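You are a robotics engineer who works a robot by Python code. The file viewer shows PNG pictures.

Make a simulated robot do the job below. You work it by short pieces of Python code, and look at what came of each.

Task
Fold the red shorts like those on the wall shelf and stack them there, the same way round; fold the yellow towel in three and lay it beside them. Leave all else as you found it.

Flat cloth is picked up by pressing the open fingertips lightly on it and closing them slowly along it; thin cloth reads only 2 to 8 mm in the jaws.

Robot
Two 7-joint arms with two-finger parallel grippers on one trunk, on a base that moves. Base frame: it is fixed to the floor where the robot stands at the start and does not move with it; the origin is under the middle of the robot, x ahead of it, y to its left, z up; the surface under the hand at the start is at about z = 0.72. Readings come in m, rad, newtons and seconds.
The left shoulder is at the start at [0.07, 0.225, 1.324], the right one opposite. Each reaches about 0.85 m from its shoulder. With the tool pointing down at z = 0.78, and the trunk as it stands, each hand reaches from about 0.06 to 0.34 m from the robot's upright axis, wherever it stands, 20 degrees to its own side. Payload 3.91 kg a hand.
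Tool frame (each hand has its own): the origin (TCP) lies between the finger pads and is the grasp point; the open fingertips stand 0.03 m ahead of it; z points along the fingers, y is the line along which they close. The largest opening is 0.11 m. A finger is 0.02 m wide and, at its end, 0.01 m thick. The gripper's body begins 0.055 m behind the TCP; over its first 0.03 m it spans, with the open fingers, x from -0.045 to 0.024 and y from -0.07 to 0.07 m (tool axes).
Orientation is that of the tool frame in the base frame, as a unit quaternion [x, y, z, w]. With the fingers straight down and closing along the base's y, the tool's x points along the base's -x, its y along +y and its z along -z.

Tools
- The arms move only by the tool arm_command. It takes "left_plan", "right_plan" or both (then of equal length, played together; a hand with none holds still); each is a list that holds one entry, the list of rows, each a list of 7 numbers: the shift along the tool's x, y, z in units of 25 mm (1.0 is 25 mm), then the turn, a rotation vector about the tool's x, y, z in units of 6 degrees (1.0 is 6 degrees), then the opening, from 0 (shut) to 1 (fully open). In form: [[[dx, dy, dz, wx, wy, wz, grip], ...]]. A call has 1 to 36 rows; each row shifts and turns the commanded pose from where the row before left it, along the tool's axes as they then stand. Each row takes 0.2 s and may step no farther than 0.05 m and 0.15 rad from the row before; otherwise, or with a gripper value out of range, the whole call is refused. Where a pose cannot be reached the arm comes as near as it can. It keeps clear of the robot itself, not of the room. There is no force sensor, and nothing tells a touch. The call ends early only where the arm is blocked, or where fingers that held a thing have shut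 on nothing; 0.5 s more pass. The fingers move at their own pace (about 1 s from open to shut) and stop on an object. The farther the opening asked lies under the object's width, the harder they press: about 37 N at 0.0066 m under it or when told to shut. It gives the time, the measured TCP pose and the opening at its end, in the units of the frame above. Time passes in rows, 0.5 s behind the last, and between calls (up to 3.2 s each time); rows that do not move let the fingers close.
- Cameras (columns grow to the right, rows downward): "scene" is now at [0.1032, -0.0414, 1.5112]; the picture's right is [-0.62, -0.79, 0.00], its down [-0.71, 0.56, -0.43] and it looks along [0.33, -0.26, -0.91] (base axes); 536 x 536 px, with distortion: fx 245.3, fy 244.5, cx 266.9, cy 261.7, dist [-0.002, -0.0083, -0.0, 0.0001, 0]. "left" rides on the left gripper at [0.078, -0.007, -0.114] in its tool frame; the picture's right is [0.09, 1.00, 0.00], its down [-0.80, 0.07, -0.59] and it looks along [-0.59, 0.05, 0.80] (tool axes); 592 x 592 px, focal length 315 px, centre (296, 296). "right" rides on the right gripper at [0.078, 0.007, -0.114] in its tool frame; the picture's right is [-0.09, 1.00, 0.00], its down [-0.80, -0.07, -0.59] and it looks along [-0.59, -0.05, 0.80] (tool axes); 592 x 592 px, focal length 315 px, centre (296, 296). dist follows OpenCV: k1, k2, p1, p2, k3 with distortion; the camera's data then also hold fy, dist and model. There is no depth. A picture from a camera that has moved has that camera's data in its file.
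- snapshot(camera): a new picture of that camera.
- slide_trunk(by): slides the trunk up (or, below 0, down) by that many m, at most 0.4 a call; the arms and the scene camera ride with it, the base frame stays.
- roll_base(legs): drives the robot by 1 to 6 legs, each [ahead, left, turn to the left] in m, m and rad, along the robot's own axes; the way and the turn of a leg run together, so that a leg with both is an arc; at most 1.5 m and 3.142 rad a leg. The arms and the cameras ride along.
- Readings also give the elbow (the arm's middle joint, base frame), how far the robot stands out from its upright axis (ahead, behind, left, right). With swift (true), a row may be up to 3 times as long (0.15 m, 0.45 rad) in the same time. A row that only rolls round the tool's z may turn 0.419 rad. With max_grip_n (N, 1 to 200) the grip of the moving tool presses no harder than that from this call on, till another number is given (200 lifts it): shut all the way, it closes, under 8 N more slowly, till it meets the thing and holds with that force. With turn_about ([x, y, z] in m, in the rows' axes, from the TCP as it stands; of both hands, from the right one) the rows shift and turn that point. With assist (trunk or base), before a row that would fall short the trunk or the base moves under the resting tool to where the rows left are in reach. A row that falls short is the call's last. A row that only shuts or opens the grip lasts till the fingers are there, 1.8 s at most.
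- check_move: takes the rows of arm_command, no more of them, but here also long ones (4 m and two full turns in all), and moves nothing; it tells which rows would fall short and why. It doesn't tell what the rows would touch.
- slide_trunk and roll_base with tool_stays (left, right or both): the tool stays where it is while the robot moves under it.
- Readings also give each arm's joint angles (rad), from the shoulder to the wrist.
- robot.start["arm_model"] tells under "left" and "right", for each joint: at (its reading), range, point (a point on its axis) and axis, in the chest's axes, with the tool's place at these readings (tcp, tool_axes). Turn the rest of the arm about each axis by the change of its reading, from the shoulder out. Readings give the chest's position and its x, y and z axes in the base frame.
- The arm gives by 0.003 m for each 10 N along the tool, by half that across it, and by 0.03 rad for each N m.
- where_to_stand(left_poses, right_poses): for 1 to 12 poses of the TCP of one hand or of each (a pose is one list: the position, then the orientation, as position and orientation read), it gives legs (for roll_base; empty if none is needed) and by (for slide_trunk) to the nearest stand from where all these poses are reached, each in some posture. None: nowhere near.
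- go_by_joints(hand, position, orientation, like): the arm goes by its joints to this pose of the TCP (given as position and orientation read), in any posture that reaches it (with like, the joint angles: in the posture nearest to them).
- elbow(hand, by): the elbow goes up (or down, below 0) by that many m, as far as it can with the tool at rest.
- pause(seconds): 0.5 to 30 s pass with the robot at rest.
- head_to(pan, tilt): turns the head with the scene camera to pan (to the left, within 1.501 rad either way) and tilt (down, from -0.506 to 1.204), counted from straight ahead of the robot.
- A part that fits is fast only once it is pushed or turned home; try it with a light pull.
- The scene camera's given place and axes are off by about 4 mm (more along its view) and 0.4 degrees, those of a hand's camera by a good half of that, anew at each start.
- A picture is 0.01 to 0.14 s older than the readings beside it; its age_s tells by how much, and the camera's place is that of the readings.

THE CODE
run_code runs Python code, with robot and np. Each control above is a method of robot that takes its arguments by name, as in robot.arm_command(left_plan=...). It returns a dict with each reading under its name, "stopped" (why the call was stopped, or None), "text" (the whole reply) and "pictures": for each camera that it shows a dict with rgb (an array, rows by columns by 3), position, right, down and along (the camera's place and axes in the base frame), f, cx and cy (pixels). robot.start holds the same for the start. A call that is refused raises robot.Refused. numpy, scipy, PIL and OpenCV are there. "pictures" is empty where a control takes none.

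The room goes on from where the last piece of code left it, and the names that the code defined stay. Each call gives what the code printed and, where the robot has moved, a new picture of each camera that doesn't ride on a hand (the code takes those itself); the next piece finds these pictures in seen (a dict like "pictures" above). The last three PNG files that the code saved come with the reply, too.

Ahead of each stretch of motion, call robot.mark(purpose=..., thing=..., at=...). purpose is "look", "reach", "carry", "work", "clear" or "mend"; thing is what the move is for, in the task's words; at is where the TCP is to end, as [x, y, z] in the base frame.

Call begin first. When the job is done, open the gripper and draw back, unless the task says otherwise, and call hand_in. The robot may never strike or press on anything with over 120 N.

Request:
begin()

```text
The code runs in /workdir/runs/start0.
time: 0.0
left_position: [0.3739, -0.0341, 0.9621]
left_orientation: [0.0, 1.0, 0.001, -0.001]
left_grip_width: 0.1099
left_joint angles: [0.126, -0.049, -0.752, 1.855, 0.126, -1.979, 0.637]
left_elbow: [0.122, 0.197, 1.029]
right_position: [0.4425, -0.4009, 0.8863]
right_orientation: [0.0, 1.0, 0.0, -0.001]
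right_grip_width: 0.1099
right_joint angles: [0.934, 1.154, -1.29, 1.511, -1.243, -0.227, 1.855]
right_elbow: [0.185, -0.492, 1.245]
trunk travel left (down, up): [-0.819, 0.121]
robot x, y, heading: [0.0009, -0.0002, -0.003]
stands out: [0.5, 0.26, 0.29, 0.56]
chest position: [0.0042, -0.0028, 1.3234]
chest axes: [[1.0, 0.0, -0.0032], [0.0, 1.0, 0.0021], [0.0032, -0.0021, 1.0]]
head pan, tilt: [-0.668, 1.127]
at 0 s; pictures: scene
```

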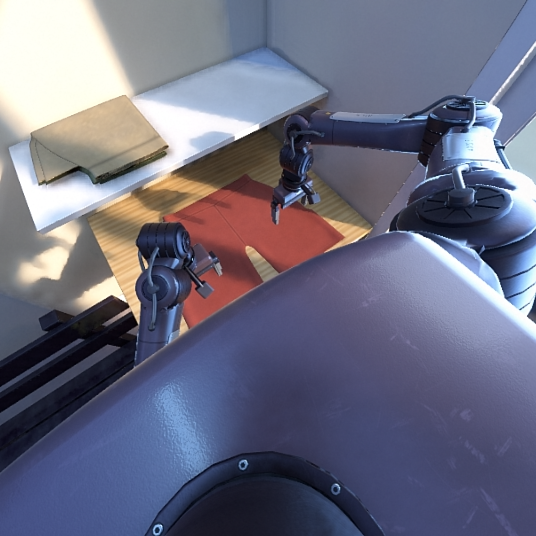

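```python
import numpy as np, cv2
from PIL import Image
print({k:v for k,v in robot.start.items() if k not in('pictures','text')})
def save(p,name,s=2):
    im=Image.fromarray(p['rgb']); im=im.resize((int(im.width*s),int(im.height*s)),Image.LANCZOS); im.save(name)
P={}
for c in ['scene','left','right']:
    r=robot.snapshot(camera=c)
    p=r['pictures'][c]; P[c]=p
    print({k:v for k,v in p.items() if k!='rgb'})
    save(p,c+'.png')
```

```text
{'stopped': None, 'time': 0.0, 'left_position': [0.3739, -0.0341, 0.9621], 'left_orientation': [0.0, 1.0, 0.001, -0.001], 'left_grip_width': 0.1099, 'left_joint angles': [0.126, -0.049, -0.752, 1.855, 0.126, -1.979, 0.637], 'left_elbow': [0.122, 0.197, 1.029], 'right_position': [0.4425, -0.4009, 0.8863], 'right_orientation': [0.0, 1.0, 0.0, -0.001], 'right_grip_width': 0.1099, 'right_joint angles': [0.934, 1.154, -1.29, 1.511, -1.243, -0.227, 1.855], 'right_elbow': [0.185, -0.492, 1.245], 'trunk travel left (down, up)': [-0.819, 0.121], 'robot x, y, heading': [0.0009, -0.0002, -0.003], 'stands out': [0.5, 0.26, 0.29, 0.56], 'chest position': [0.0042, -0.0028, 1.3234], 'chest axes': [[1.0, 0.0, -0.0032], [0.0, 1.0, 0.0021], [0.0032, -0.0021, 1.0]], 'head pan, tilt': [-0.668, 1.127], 'arm_model': {'left': {'at': [0.12514, -0.04869, -0.75259, 1.85476, 0.12497, -1.98008, 0.63722], 'range': [[-1.15192, 2.96706], [-0.40143, 2.56563], [-2.56563, 2.56563], [0.03491, 2.51327], [-1.46608, 1.46608], [-2.00713, 2.00713], [-3.00197, 3.00197]], 'point': [[0.0658, 0.1578, 0.0001], [0.0658, 0.2278, -0.0001], [0.0773, 0.2232, -0.0892], [0.1186, 0.1989, -0.2947], [0.3117, 0.0114, -0.1989], [0.3668, -0.0294, -0.1686], [0.3671, -0.0296, -0.2236]], 'axis': [[0.0, -1.0, 0.0021], [0.9918, 0.0003, 0.128], [-0.1279, 0.0508, 0.9905], [-0.6825, -0.7291, -0.0507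], [-0.3244, 0.2399, 0.915], [-0.5955, -0.8034, -0.0004], [-0.0052, 0.0033, 1.0]], 'slides': [False, False, False, False, False, False, False], 'tcp': [0.3678, -0.0301, -0.3586], 'tool_axes': [[-1.0, 0.0005, -0.0052], [0.0006, 1.0, -0.0033], [0.0052, -0.0033, -1.0]]}, 'right': {'at': [0.93375, 1.15401, -1.2891, 1.51233, -1.24302, -0.22689, 1.85563], 'range': [[-1.15192, 2.96706], [-0.40143, 2.56563], [-2.56563, 2.56563], [0.03491, 2.51327], [-1.46608, 1.46608], [-2.00713, 2.00713], [-3.00197, 3.00197]], 'point': [[0.0658, -0.1522, 0.0007], [0.0658, -0.2222, 0.0009], [0.0952, -0.3046, -0.0205], [0.1811, -0.4889, -0.0764], [0.4402, -0.4124, -0.1693], [0.4359, -0.3965, -0.2424], [0.4362, -0.3967, -0.2974]], 'axis': [[0.0, -1.0, 0.0021], [-0.5922, -0.0017, -0.8058], [0.3262, -0.9149, -0.2379], [0.364, -0.1106, 0.9248], [0.2746, -0.936, -0.2201], [0.9598, 0.2807, 0.0039], [0.0052, -0.0037, -1.0]], 'slides': [False, False, False, False, False, False, False], 'tcp': [0.4369, -0.3972, -0.4324], 'tool_axes': [[-1.0, 0.0003, -0.0052], [0.0003, 1.0, -0.0037], [0.0052, -0.0037, -1.0]]}}}
{'position': array([ 0.1032, -0.0414,  1.5112]), 'right': array([-6.195e-01, -7.850e-01,  3.000e-04]), 'down': array([-0.7104,  0.5606, -0.4255]), 'along': array([ 0.3338, -0.2638, -0.905 ]), 'f': 245.3, 'cx': 266.9, 'cy': 261.7, 'fy': 244.5, 'dist': array([-0.002 , -0.0083, -0.    ,  0.0001,  0.    ]), 'model': 'radial', 'age_s': 0.049}
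{'position': array([ 0.2969, -0.0421,  1.0767]), 'right': array([-8.580e-02,  9.963e-01,  1.000e-04]), 'down': array([0.8017, 0.0691, 0.5937]), 'along': array([ 0.5916,  0.051 , -0.8047]), 'f': 315.4, 'cx': 296.0, 'cy': 296.0, 'age_s': 0.047}
{'position': array([ 0.3654, -0.3946,  0.9997]), 'right': array([ 8.97e-02,  9.96e-01, -2.00e-04]), 'down': array([ 0.8015, -0.0721,  0.5937]), 'along': array([ 0.5913, -0.0534, -0.8046]), 'f': 315.4, 'cx': 296.0, 'cy': 296.0, 'age_s': 0.03}
at 0 s; pictures: scene.png, left.png, right.png
```

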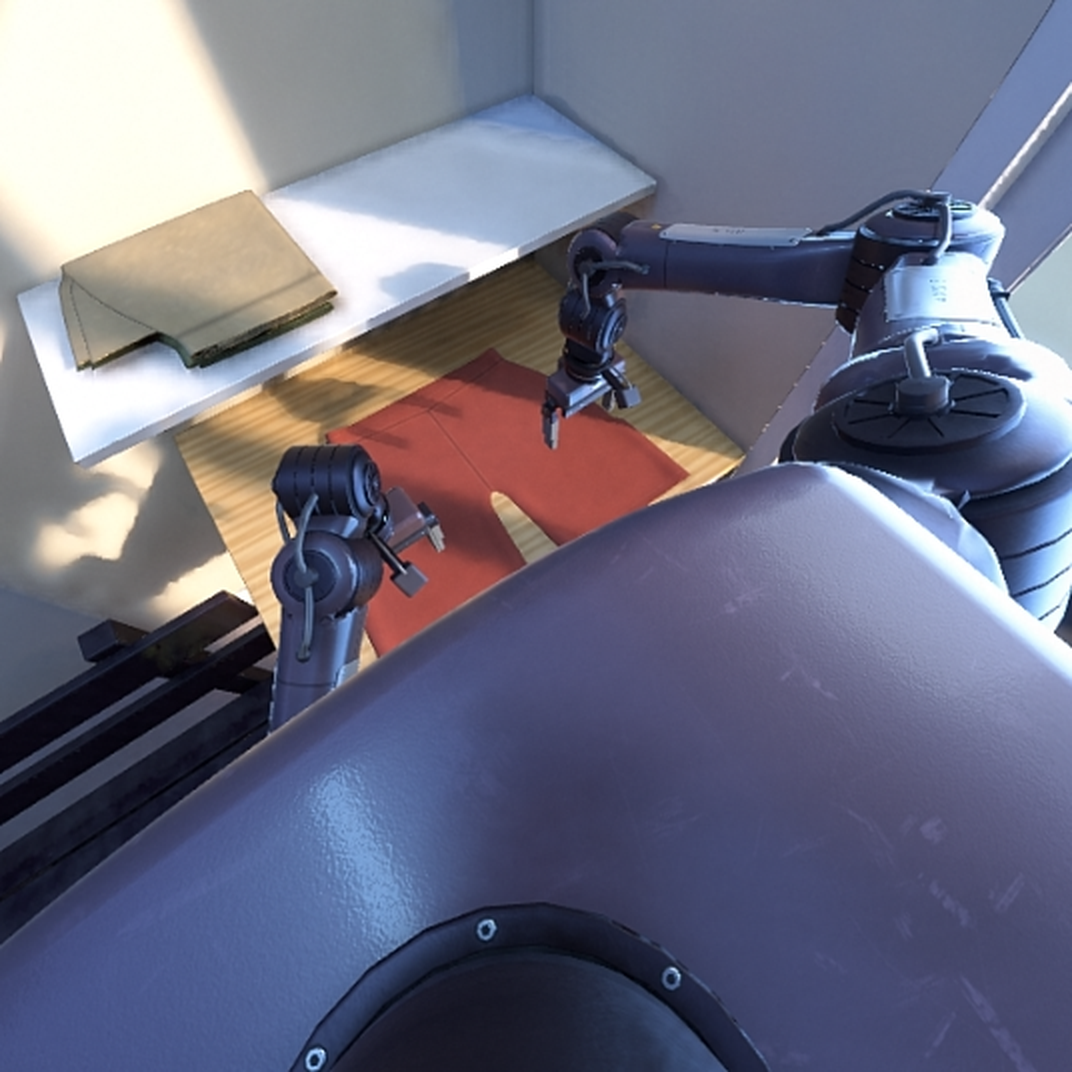

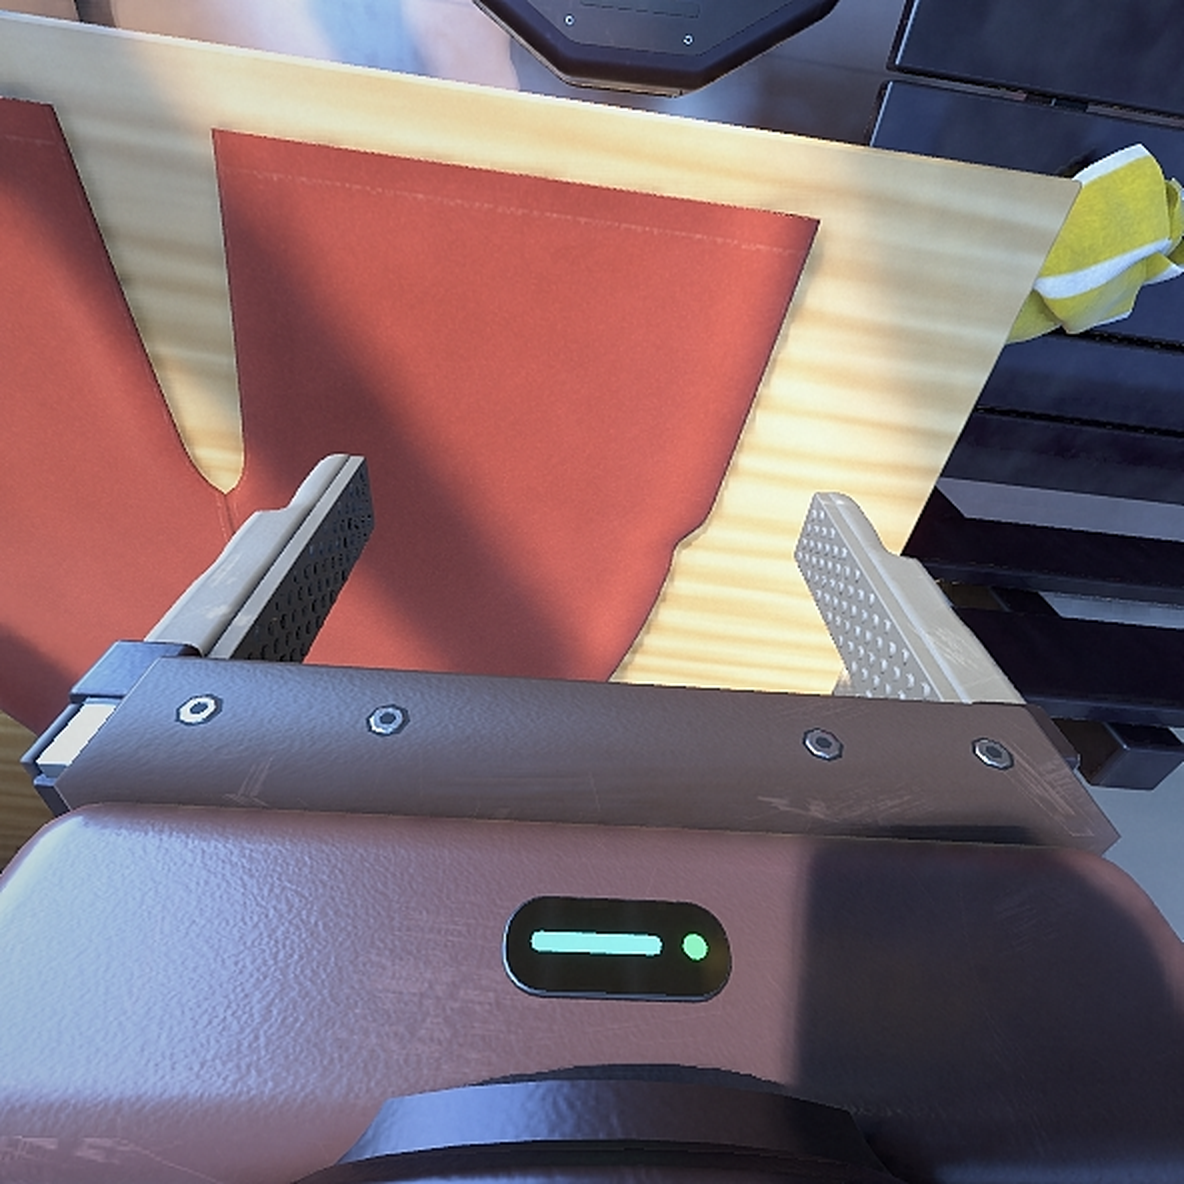

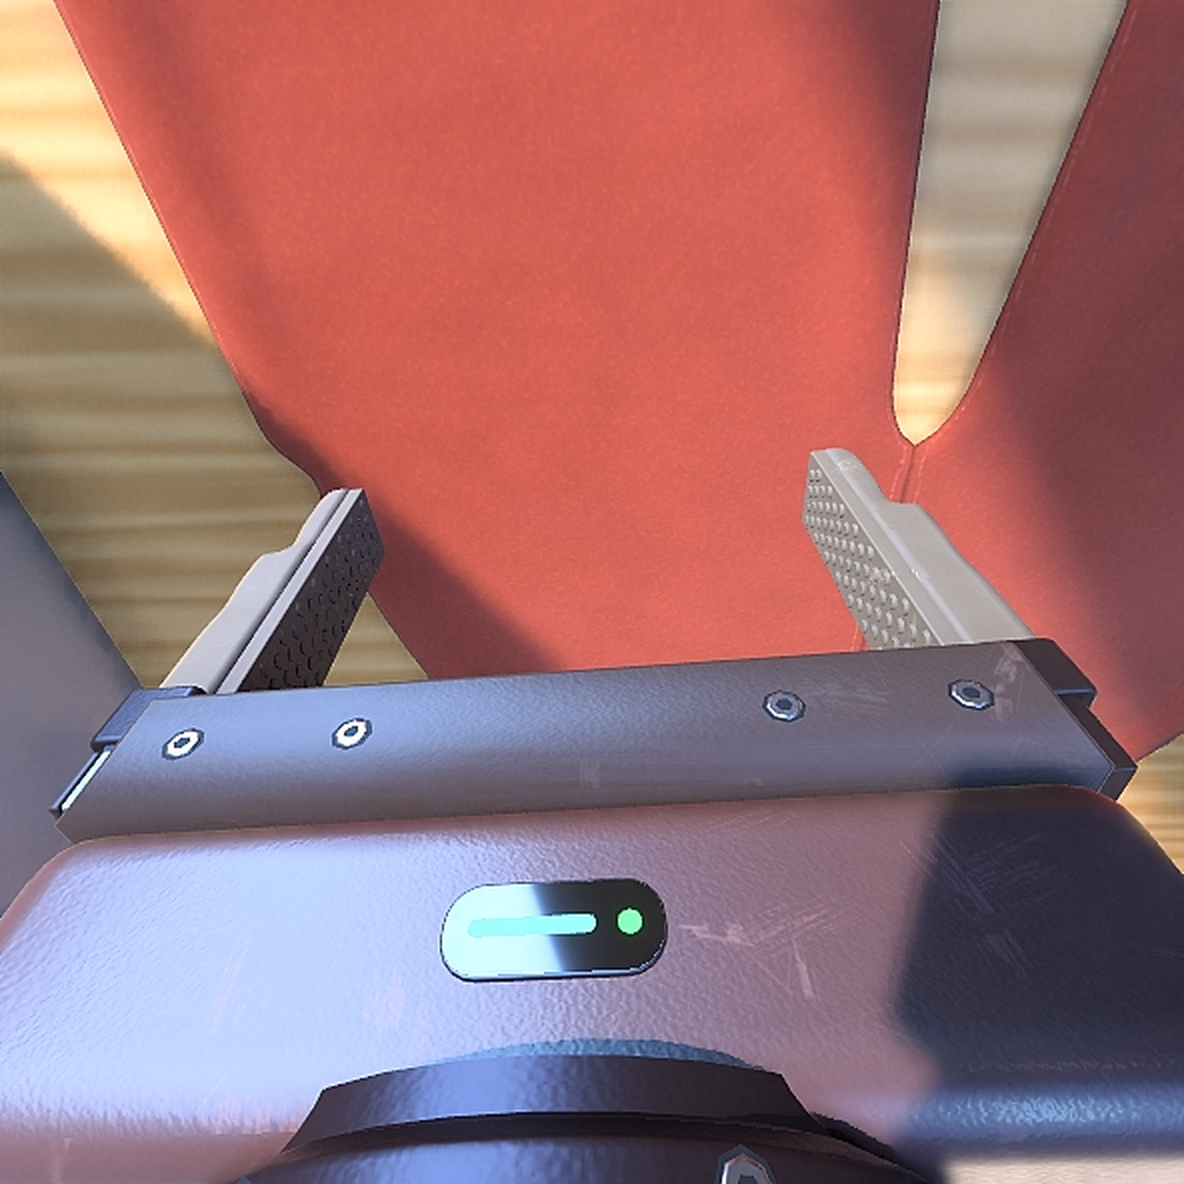

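```python
from scipy.spatial.transform import Rotation as Rot
def ray(p,u,v):
    if 'dist' in p and p.get('dist') is not None:
        K=np.array([[p['f'],0,p['cx']],[0,p.get('fy',p['f']),p['cy']],[0,0,1]])
        x,y=cv2.undistortPoints(np.array([[[u,v]]],float),K,np.array(p['dist'],float))[0,0]
    else:
        x=(u-p['cx'])/p['f']; y=(v-p['cy'])/p['f']
    d=np.array(p['along'])+x*np.array(p['right'])+y*np.array(p['down'])
    return np.array(p['position']),d/np.linalg.norm(d)
def onz(p,u,v,z):
    o,d=ray(p,u,v); return o+d*(z-o[2])/d[2]
def proj(p,X):
    X=np.atleast_2d(np.array(X,float))-np.array(p['position'])
    c=np.stack([X@np.array(p['right']),X@np.array(p['down']),X@np.array(p['along'])],1)
    x=c[:,0]/c[:,2]; y=c[:,1]/c[:,2]
    if p.get('dist') is not None:
        k=p['dist']; r2=x*x+y*y; s=1+k[0]*r2+k[1]*r2*r2+k[4]*r2**3
        x,y=x*s+2*k[2]*x*y+k[3]*(r2+2*x*x), y*s+k[2]*(r2+2*y*y)+2*k[3]*x*y
    return np.stack([p['cx']+p['f']*x,p['cy']+p.get('fy',p['f'])*y],1)
def tri(obs):
    A=np.zeros((3,3));b=np.zeros(3);R=[]
    for p,u,v in obs:
        o,d=ray(p,u,v);M=np.eye(3)-np.outer(d,d);A+=M;b+=M@o;R.append((o,M))
    X=np.linalg.solve(A,b)
    return X,[float(np.linalg.norm(M@(X-o))) for o,M in R]
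np.set_printoptions(precision=4,suppress=True)
print('crotch',tri([(P['scene'],496/2,491/2),(P['left'],227/2,493/2),(P['right'],913/2,445/2)]))
robot.mark(purpose='look',thing='yellow towel',at=[0.3739,-0.0341,0.9621])
r=robot.head_to(pan=0.45,tilt=1.0)
print(r['text'])
S1=robot.snapshot(camera='scene')['pictures']['scene']; save(S1,'s1.png')
```

```text
crotch (array([ 0.4966, -0.2563,  0.7205]), [0.006685727226947524, 0.0047954044143269795, 0.001975176776854334])
time: 1.8
left_position: [0.3737, -0.0342, 0.9619]
left_orientation: [0.0, 1.0, 0.001, -0.001]
left_grip_width: 0.1099
left_joint angles: [0.126, -0.049, -0.754, 1.854, 0.126, -1.981, 0.639]
left_elbow: [0.122, 0.197, 1.029]
right_position: [0.4428, -0.4013, 0.8861]
right_orientation: [0.0, 1.0, 0.001, -0.001]
right_grip_width: 0.1099
right_joint angles: [0.934, 1.154, -1.288, 1.508, -1.244, -0.225, 1.854]
right_elbow: [0.185, -0.491, 1.245]
trunk travel left (down, up): [-0.819, 0.121]
robot x, y, heading: [0.0009, -0.0002, -0.003]
stands out: [0.5, 0.26, 0.29, 0.56]
chest position: [0.0042, -0.0027, 1.3234]
chest axes: [[1.0, 0.0, -0.0032], [0.0, 1.0, 0.0021], [0.0032, -0.0021, 1.0]]
head pan, tilt: [0.45, 1.002]
at 2 s; pictures: scene, s1.png
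```

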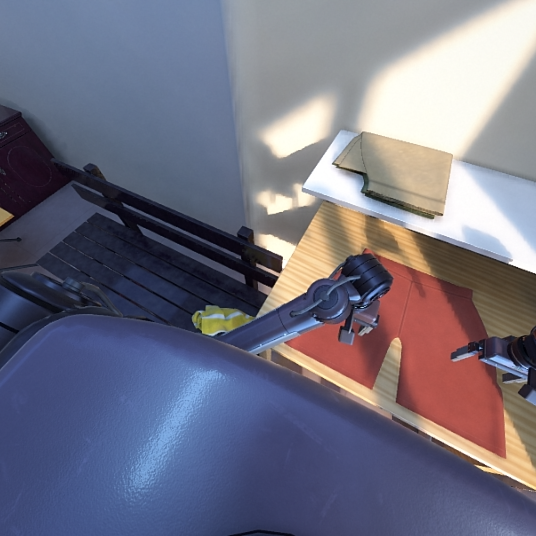

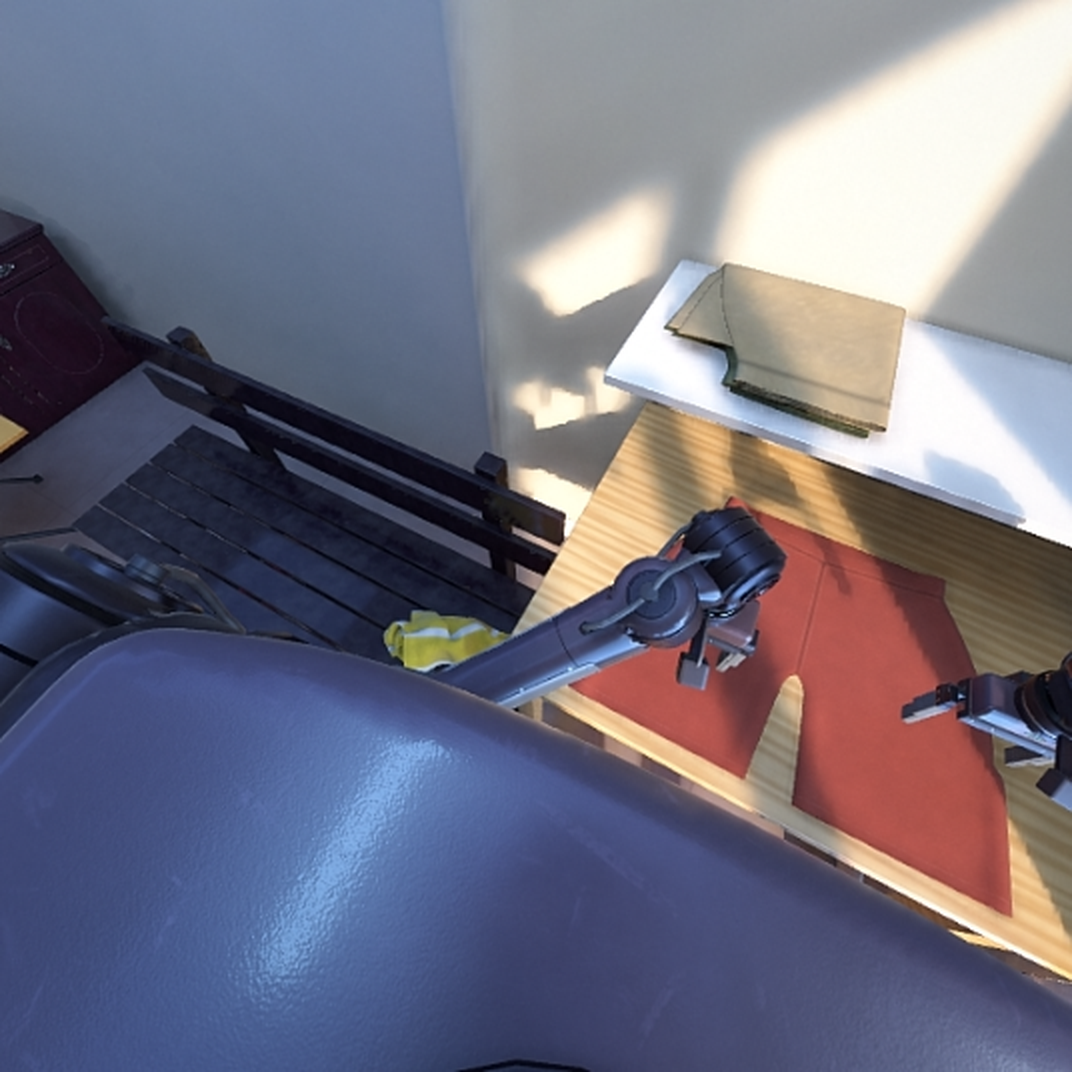

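```python
S0=P['scene']
print({k:v for k,v in S1.items() if k!='rgb'})
def crop(p,box,name,s=6,grid=20):
    im=Image.fromarray(p['rgb']).crop(box); im=im.resize((im.width*s,im.height*s),Image.BICUBIC)
    a=np.array(im).copy()
    if grid:
        for u in range((box[0]//grid+1)*grid,box[2],grid):
            x=int((u-box[0]+.5)*s); cv2.line(a,(x,0),(x,10),(255,0,0),1); cv2.putText(a,str(u),(x-12,22),0,0.4,(255,0,0),1)
        for v in range((box[1]//grid+1)*grid,box[3],grid):
            y=int((v-box[1]+.5)*s); cv2.line(a,(0,y),(10,y),(255,0,0),1); cv2.putText(a,str(v),(12,y+4),0,0.4,(255,0,0),1)
    Image.fromarray(a).save(name)
crop(S0,(0,70,200,250),'c0.png')
crop(S1,(290,110,490,260),'c1.png')
def topdown(p,z,xr,yr,res=0.001,name=None,grid=0.05):
    xs=np.arange(xr[1],xr[0],-res); ys=np.arange(yr[1],yr[0],-res)
    X,Y=np.meshgrid(xs,ys,indexing='ij')
    pts=np.stack([X.ravel(),Y.ravel(),np.full(X.size,z)],1)
    uv=proj(p,pts); dep=(pts-np.array(p['position']))@np.array(p['along']); uv[dep<0.02]=-10
    a=cv2.remap(p['rgb'],uv[:,0].reshape(X.shape).astype(np.float32),uv[:,1].reshape(X.shape).astype(np.float32),cv2.INTER_CUBIC)
    a=np.ascontiguousarray(a)
    if grid:
        o=a.copy()
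        for x in np.arange(np.ceil(xr[0]/grid)*grid,xr[1],grid):
            r_=int(round((xr[1]-x)/res)); cv2.line(o,(0,r_),(a.shape[1],r_),(0,255,255),1)
        for y in np.arange(np.ceil(yr[0]/grid)*grid,yr[1],grid):
            c_=int(round((yr[1]-y)/res)); cv2.line(o,(c_,0),(c_,a.shape[0]),(0,255,255),1)
        a=cv2.addWeighted(a,0.75,o,0.25,0)
        for x in np.arange(np.ceil(xr[0]/grid)*grid,xr[1],grid):
            r_=int(round((xr[1]-x)/res)); cv2.putText(a,'%.2f'%x,(2,r_-2),0,0.4,(0,255,0),1)
        for y in np.arange(np.ceil(yr[0]/grid)*grid,yr[1],grid):
            c_=int(round((yr[1]-y)/res)); cv2.putText(a,'%.2f'%y,(c_-18,12),0,0.4,(0,255,0),1)
    if name: Image.fromarray(a).save(name)
    return a
topdown(S1,0.72,(0.15,0.95),(-0.8,0.3),name='t1.png')
```

```text
{'position': array([0.1181, 0.0275, 1.5197]), 'right': array([ 0.4355, -0.9002, -0.0033]), 'down': array([-0.7598, -0.3656, -0.5377]), 'along': array([ 0.4828,  0.2366, -0.8432]), 'f': 245.3, 'cx': 266.9, 'cy': 261.7, 'fy': 244.5, 'dist': array([-0.002 , -0.0083, -0.    ,  0.0001,  0.    ]), 'model': 'radial', 'age_s': 0.035}
at 2 s; pictures: c0.png, c1.png, t1.png
```

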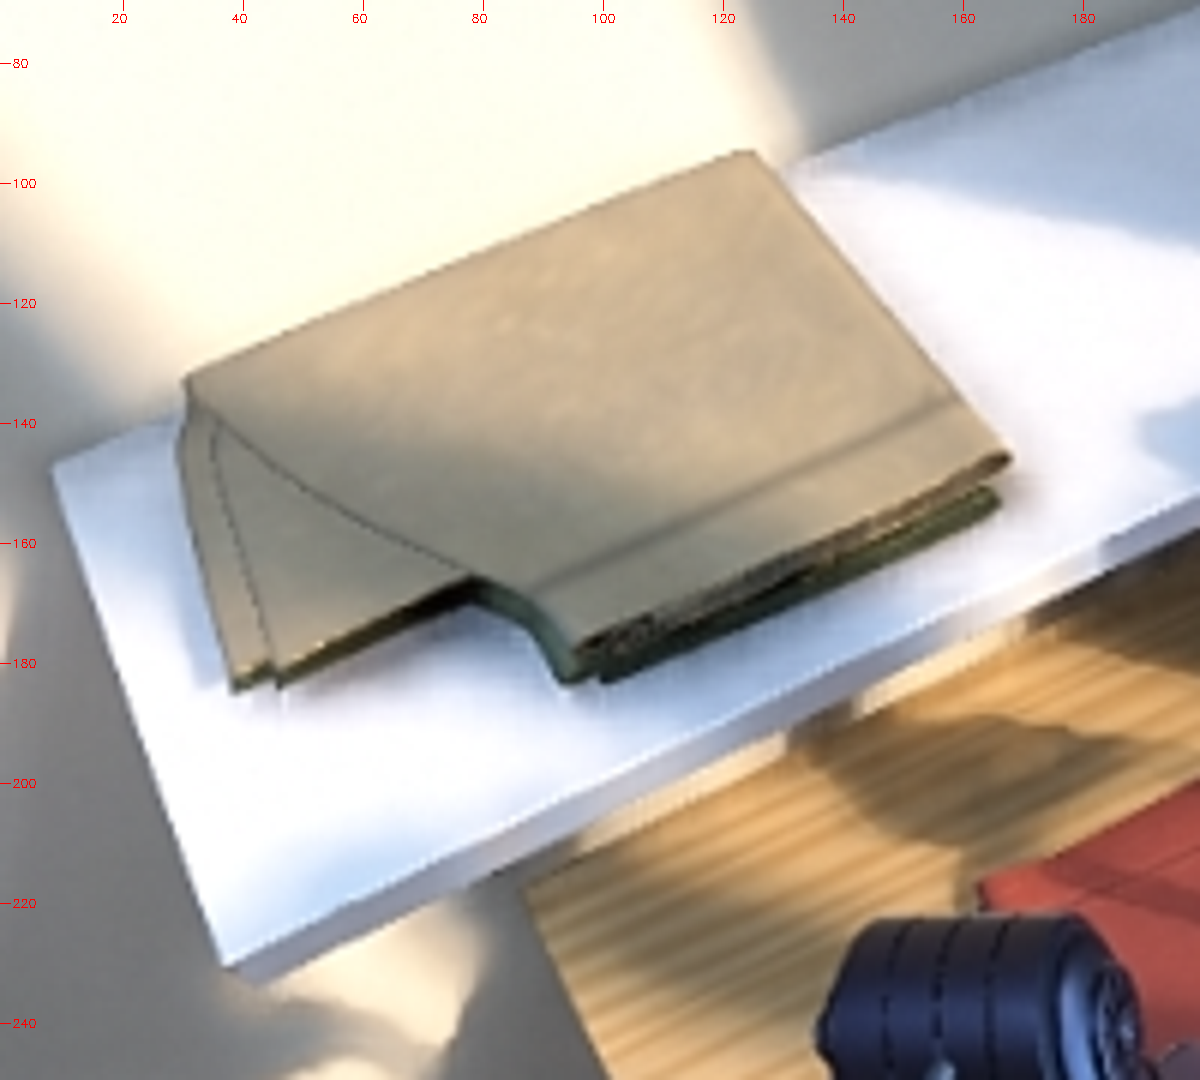

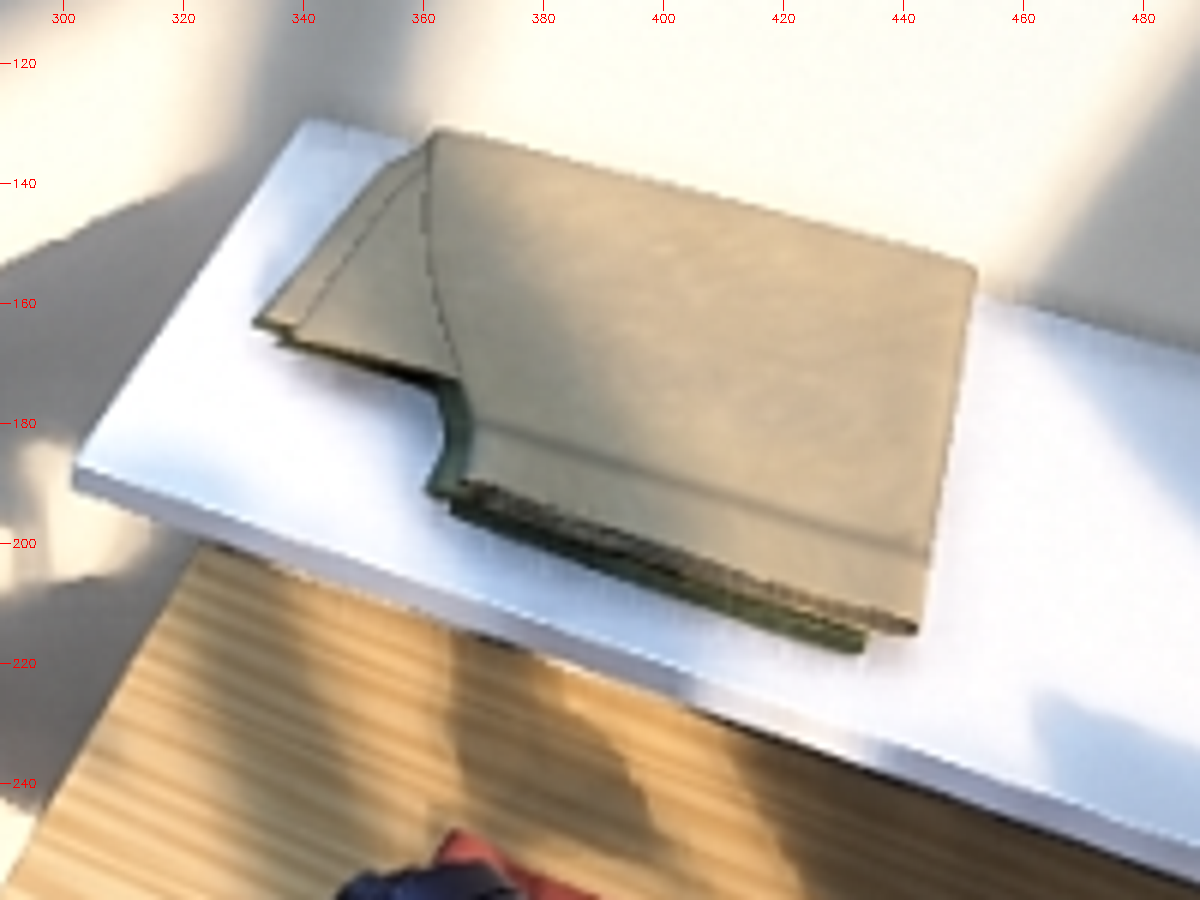

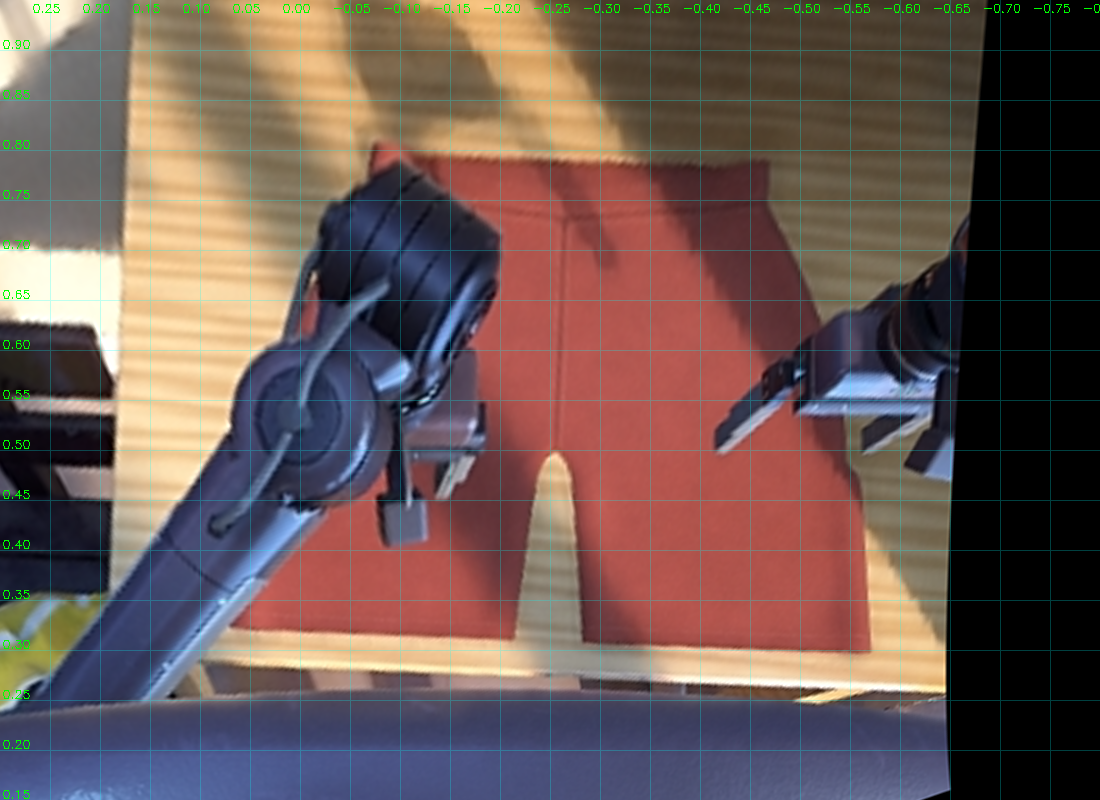

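```python
def c0(x,y): return (S0,x/6-.5,70+y/6-.5)
def c1(x,y): return (S1,290+x/6-.5,110+y/6-.5)
pairs={'shelf FL':(c0(222,964),c1(74,464)),'shelf BL':(c0(50,465),c1(303,119)),
'stack BL':(c0(186,376),c1(433,130)),'stack BR':(c0(750,149),c1(977,266)),'stack FR':(c0(1013,455),c1(918,626)),
'waist L':(c0(577,643),c1(468,481)),'hem L':(c0(231,682),c1(253,319)),'hem L2':(c0(277,680),c1(294,333))}
for k,v in pairs.items(): print(k,tri(v))
for z in (0.95,1.0,1.05,1.1):
    print(z,[onz(S0,u,v,z)[:2] for u,v in [(36.5,230),(8,147),(266,47),(327.5,91.5)]])
print('table',[onz(S0,u/2,v/2,0.72) for u,v in [(175,437),(532,258),(747,450)]], onz(P['left'],1080/2,181/2,0.72))
print('towel',tri([(P['left'],1142/2,146/2),(S1,413/2,612/2)]), tri([(P['left'],1142/2,146/2),(S1,402/2,668/2)]))
crop(S1,(170,280,290,360),'c1.png',8)
crop(P['left'],(480,50,592,200),'c2.png',6)
crop(S0,(200,20,400,250),'c0.png',5)
```

```text
shelf FL (array([0.6558, 0.1803, 1.0489]), [0.0009334278876586324, 0.000933427887658572])
shelf BL (array([1.0387, 0.177 , 1.0224]), [0.000908022654294778, 0.0009080226542949987])
stack BL (array([1.0201, 0.0991, 1.0437]), [0.0012065473169537433, 0.0012065473169537253])
stack BR (array([ 0.9393, -0.1764,  1.0834]), [0.0030845566072809022, 0.0030845566072812114])
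stack FR (array([ 0.6969, -0.1799,  1.0628]), [0.0029417274196495303, 0.0029417274196492345])
waist L (array([0.6953, 0.0113, 1.0716]), [0.0008695955374811217, 0.0008695955374808508])
hem L (array([0.8153, 0.1409, 1.0367]), [0.0009615400125080214, 0.0009615400125081299])
hem L2 (array([0.7408, 0.1091, 1.0832]), [0.004082437166456379, 0.004082437166456097])
0.95 [array([0.7729, 0.2274]), array([1.1747, 0.2087]), array([ 1.1263, -0.844 ]), array([ 0.728 , -0.8264])]
1.0 [array([0.7133, 0.2034]), array([1.0792, 0.1864]), array([ 1.0351, -0.7725]), array([ 0.6723, -0.7565])]
1.05 [array([0.6536, 0.1795]), array([0.9838, 0.1641]), array([ 0.944, -0.701]), array([ 0.6167, -0.6865])]
1.1 [array([0.5939, 0.1555]), array([0.8883, 0.1418]), array([ 0.8528, -0.6295]), array([ 0.561 , -0.6166])]
table [array([0.9755, 0.1619, 0.72  ]), array([ 0.9512, -0.7055,  0.72  ]), array([ 0.2642, -0.69  ,  0.72  ])] [0.2978 0.1904 0.72  ]
towel (array([0.3135, 0.3745, 0.5705]), [0.05994361067636042, 0.05994361067636041]) (array([0.2722, 0.4383, 0.4043]), [0.003276212169611222, 0.00327621216961116])
at 2 s; pictures: c1.png, c2.png, c0.png
```

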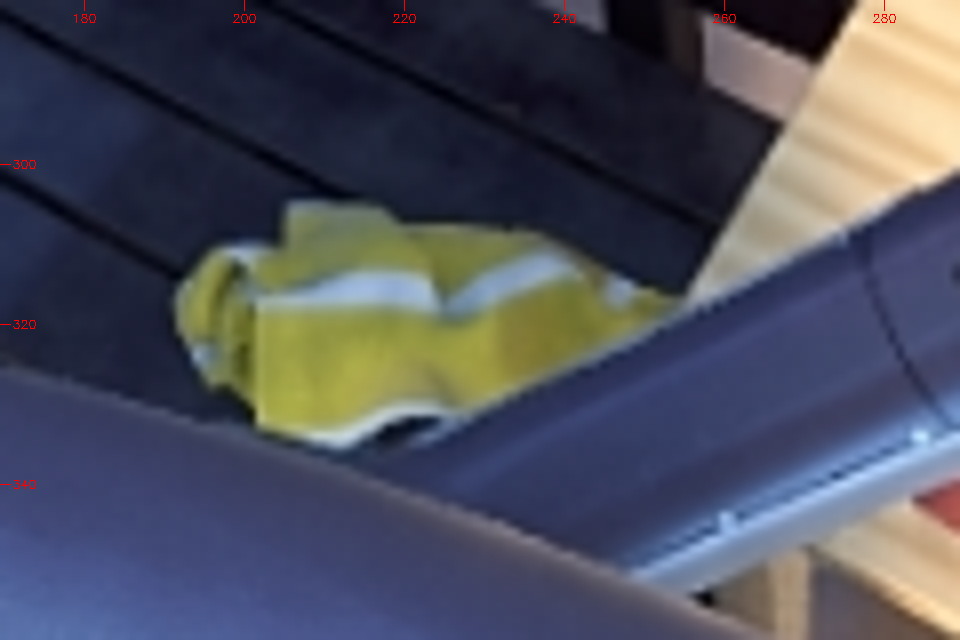

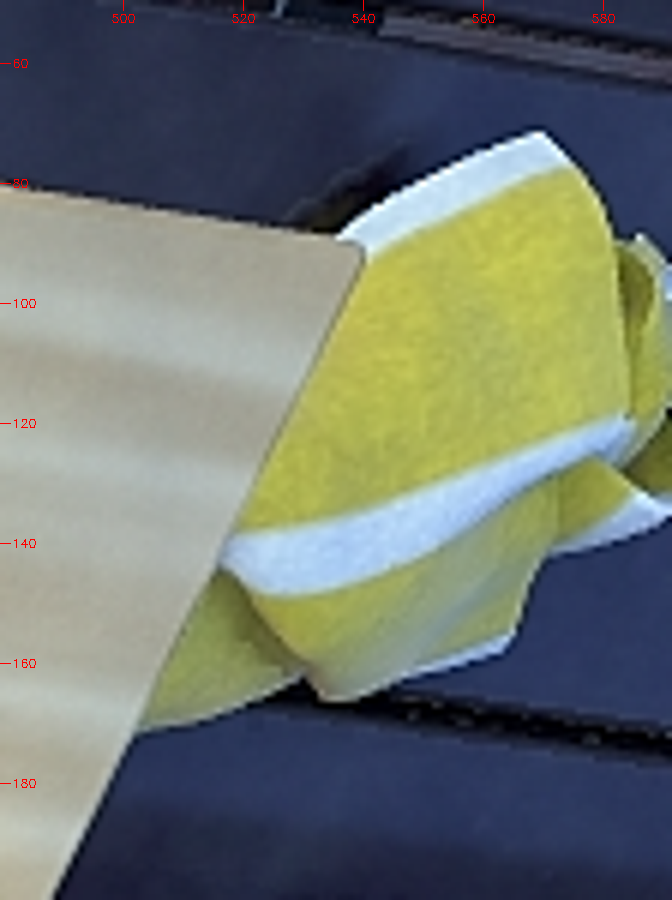

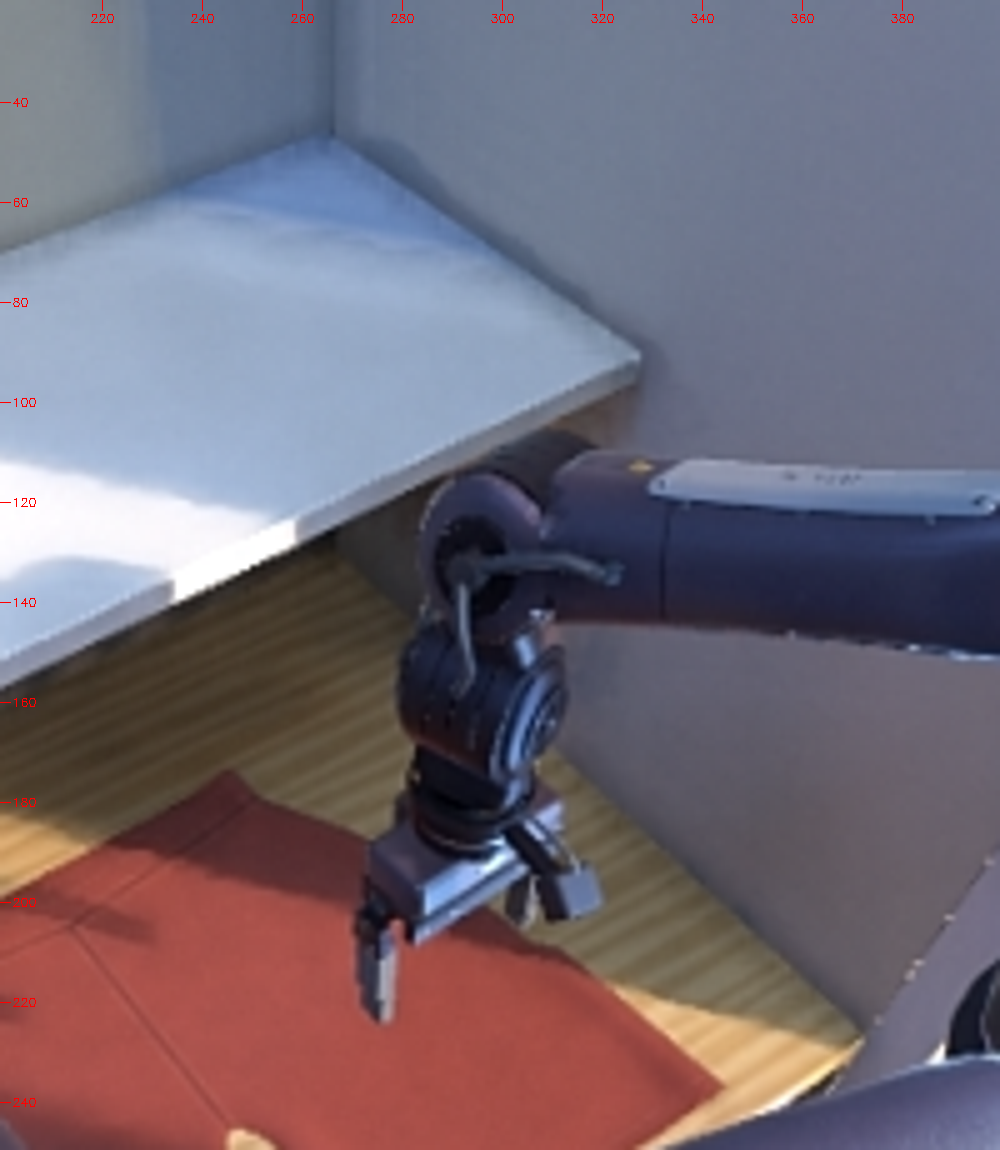

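```python
a=topdown(S0,1.075,(0.55,1.05),(-0.3,0.25),res=0.0008); b=topdown(S1,1.075,(0.55,1.05),(-0.3,0.25),res=0.0008)
Image.fromarray(np.hstack([a,b])).save('t1.png')
a=topdown(P['left'],0.72,(0.2,0.85),(-0.7,0.25),name='t2.png')
a=topdown(S0,0.72,(0.2,1.0),(-0.8,0.25),name='t3.png')
print(robot.start['text'])
```

```text
time: 0.0
left_position: [0.3739, -0.0341, 0.9621]
left_orientation: [0.0, 1.0, 0.001, -0.001]
left_grip_width: 0.1099
left_joint angles: [0.126, -0.049, -0.752, 1.855, 0.126, -1.979, 0.637]
left_elbow: [0.122, 0.197, 1.029]
right_position: [0.4425, -0.4009, 0.8863]
right_orientation: [0.0, 1.0, 0.0, -0.001]
right_grip_width: 0.1099
right_joint angles: [0.934, 1.154, -1.29, 1.511, -1.243, -0.227, 1.855]
right_elbow: [0.185, -0.492, 1.245]
trunk travel left (down, up): [-0.819, 0.121]
robot x, y, heading: [0.0009, -0.0002, -0.003]
stands out: [0.5, 0.26, 0.29, 0.56]
chest position: [0.0042, -0.0028, 1.3234]
chest axes: [[1.0, 0.0, -0.0032], [0.0, 1.0, 0.0021], [0.0032, -0.0021, 1.0]]
head pan, tilt: [-0.668, 1.127]
at 2 s; pictures: t1.png, t2.png, t3.png
```

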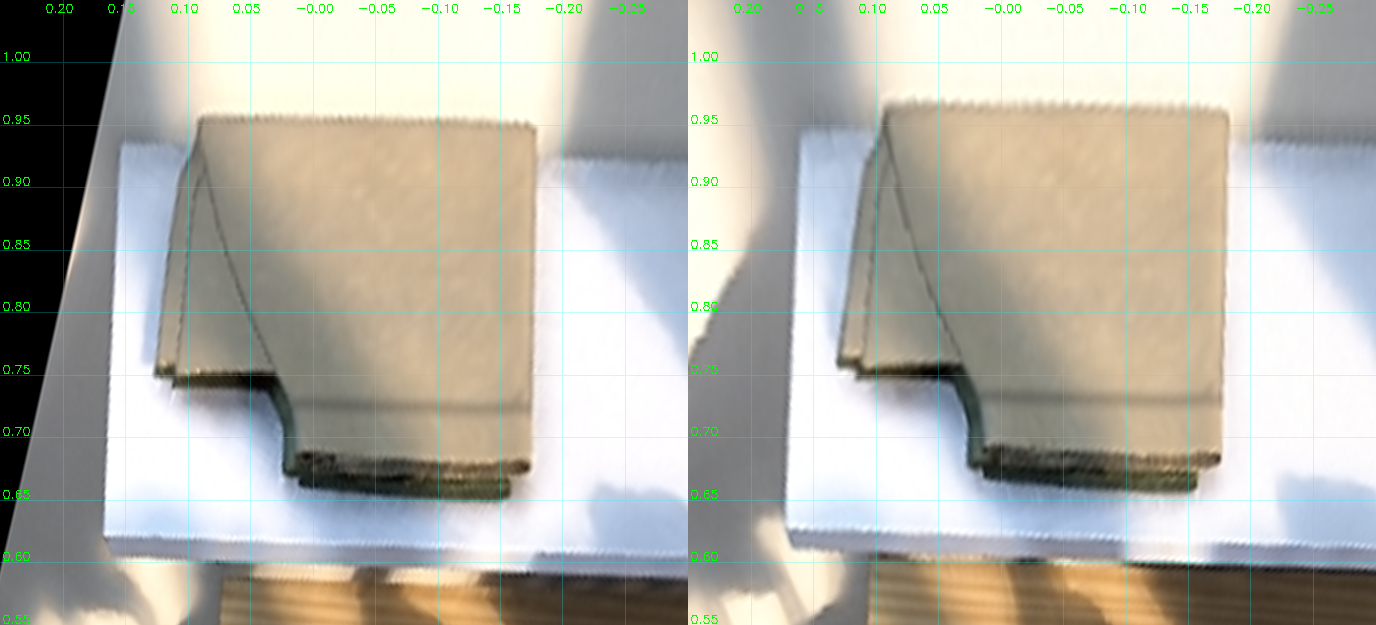

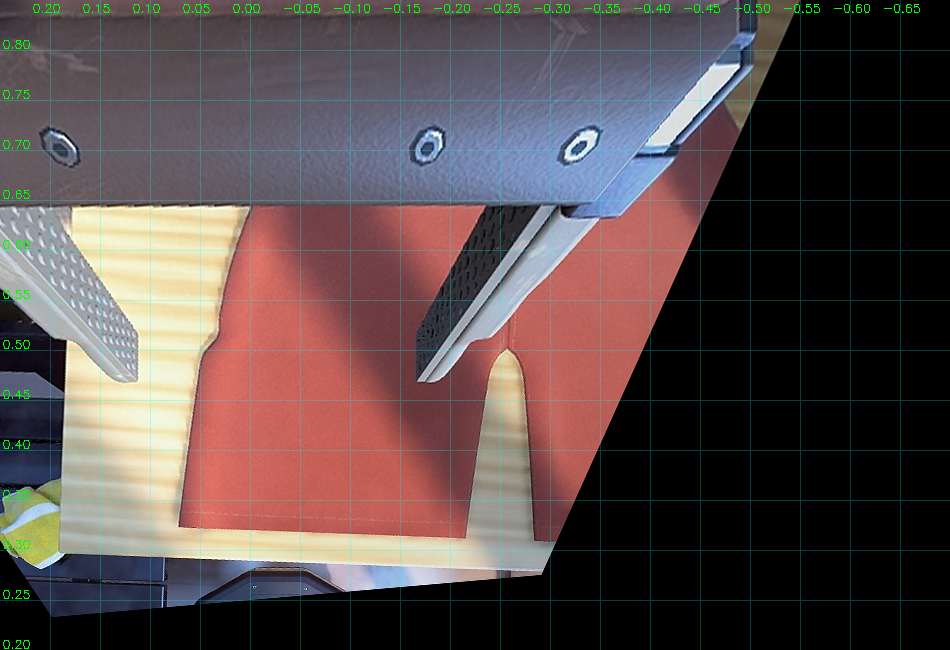

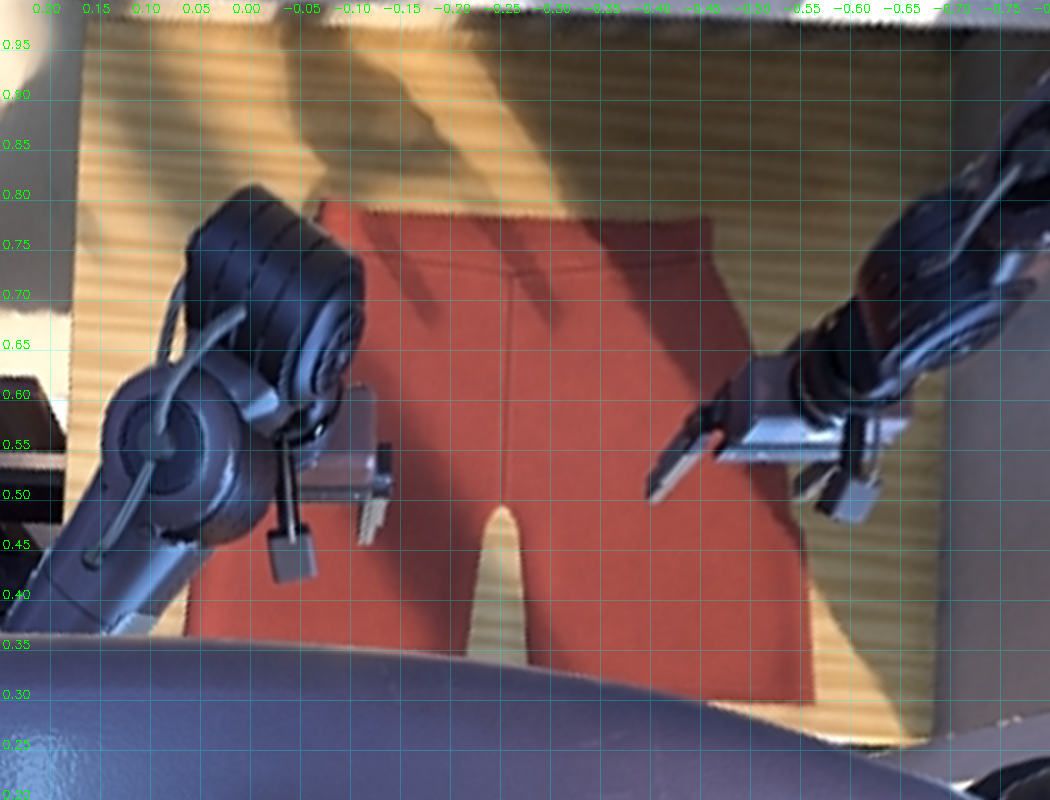

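```python
robot.mark(purpose='look',thing='room to the right of the table',at=[0.4428,-0.4013,0.8861])
r=robot.head_to(pan=-1.25,tilt=0.8)
S2=robot.snapshot(camera='scene')['pictures']['scene']; save(S2,'s1.png')
print({k:v for k,v in S2.items() if k!='rgb'})
```

```text
{'position': array([ 0.0807, -0.0806,  1.535 ]), 'right': array([-0.9485, -0.3168,  0.0023]), 'down': array([-0.2291,  0.6808, -0.6958]), 'along': array([ 0.2188, -0.6605, -0.7183]), 'f': 245.3, 'cx': 266.9, 'cy': 261.7, 'fy': 244.5, 'dist': array([-0.002 , -0.0083, -0.    ,  0.0001,  0.    ]), 'model': 'radial', 'age_s': 0.034}
at 4 s; pictures: scene, s1.png
```

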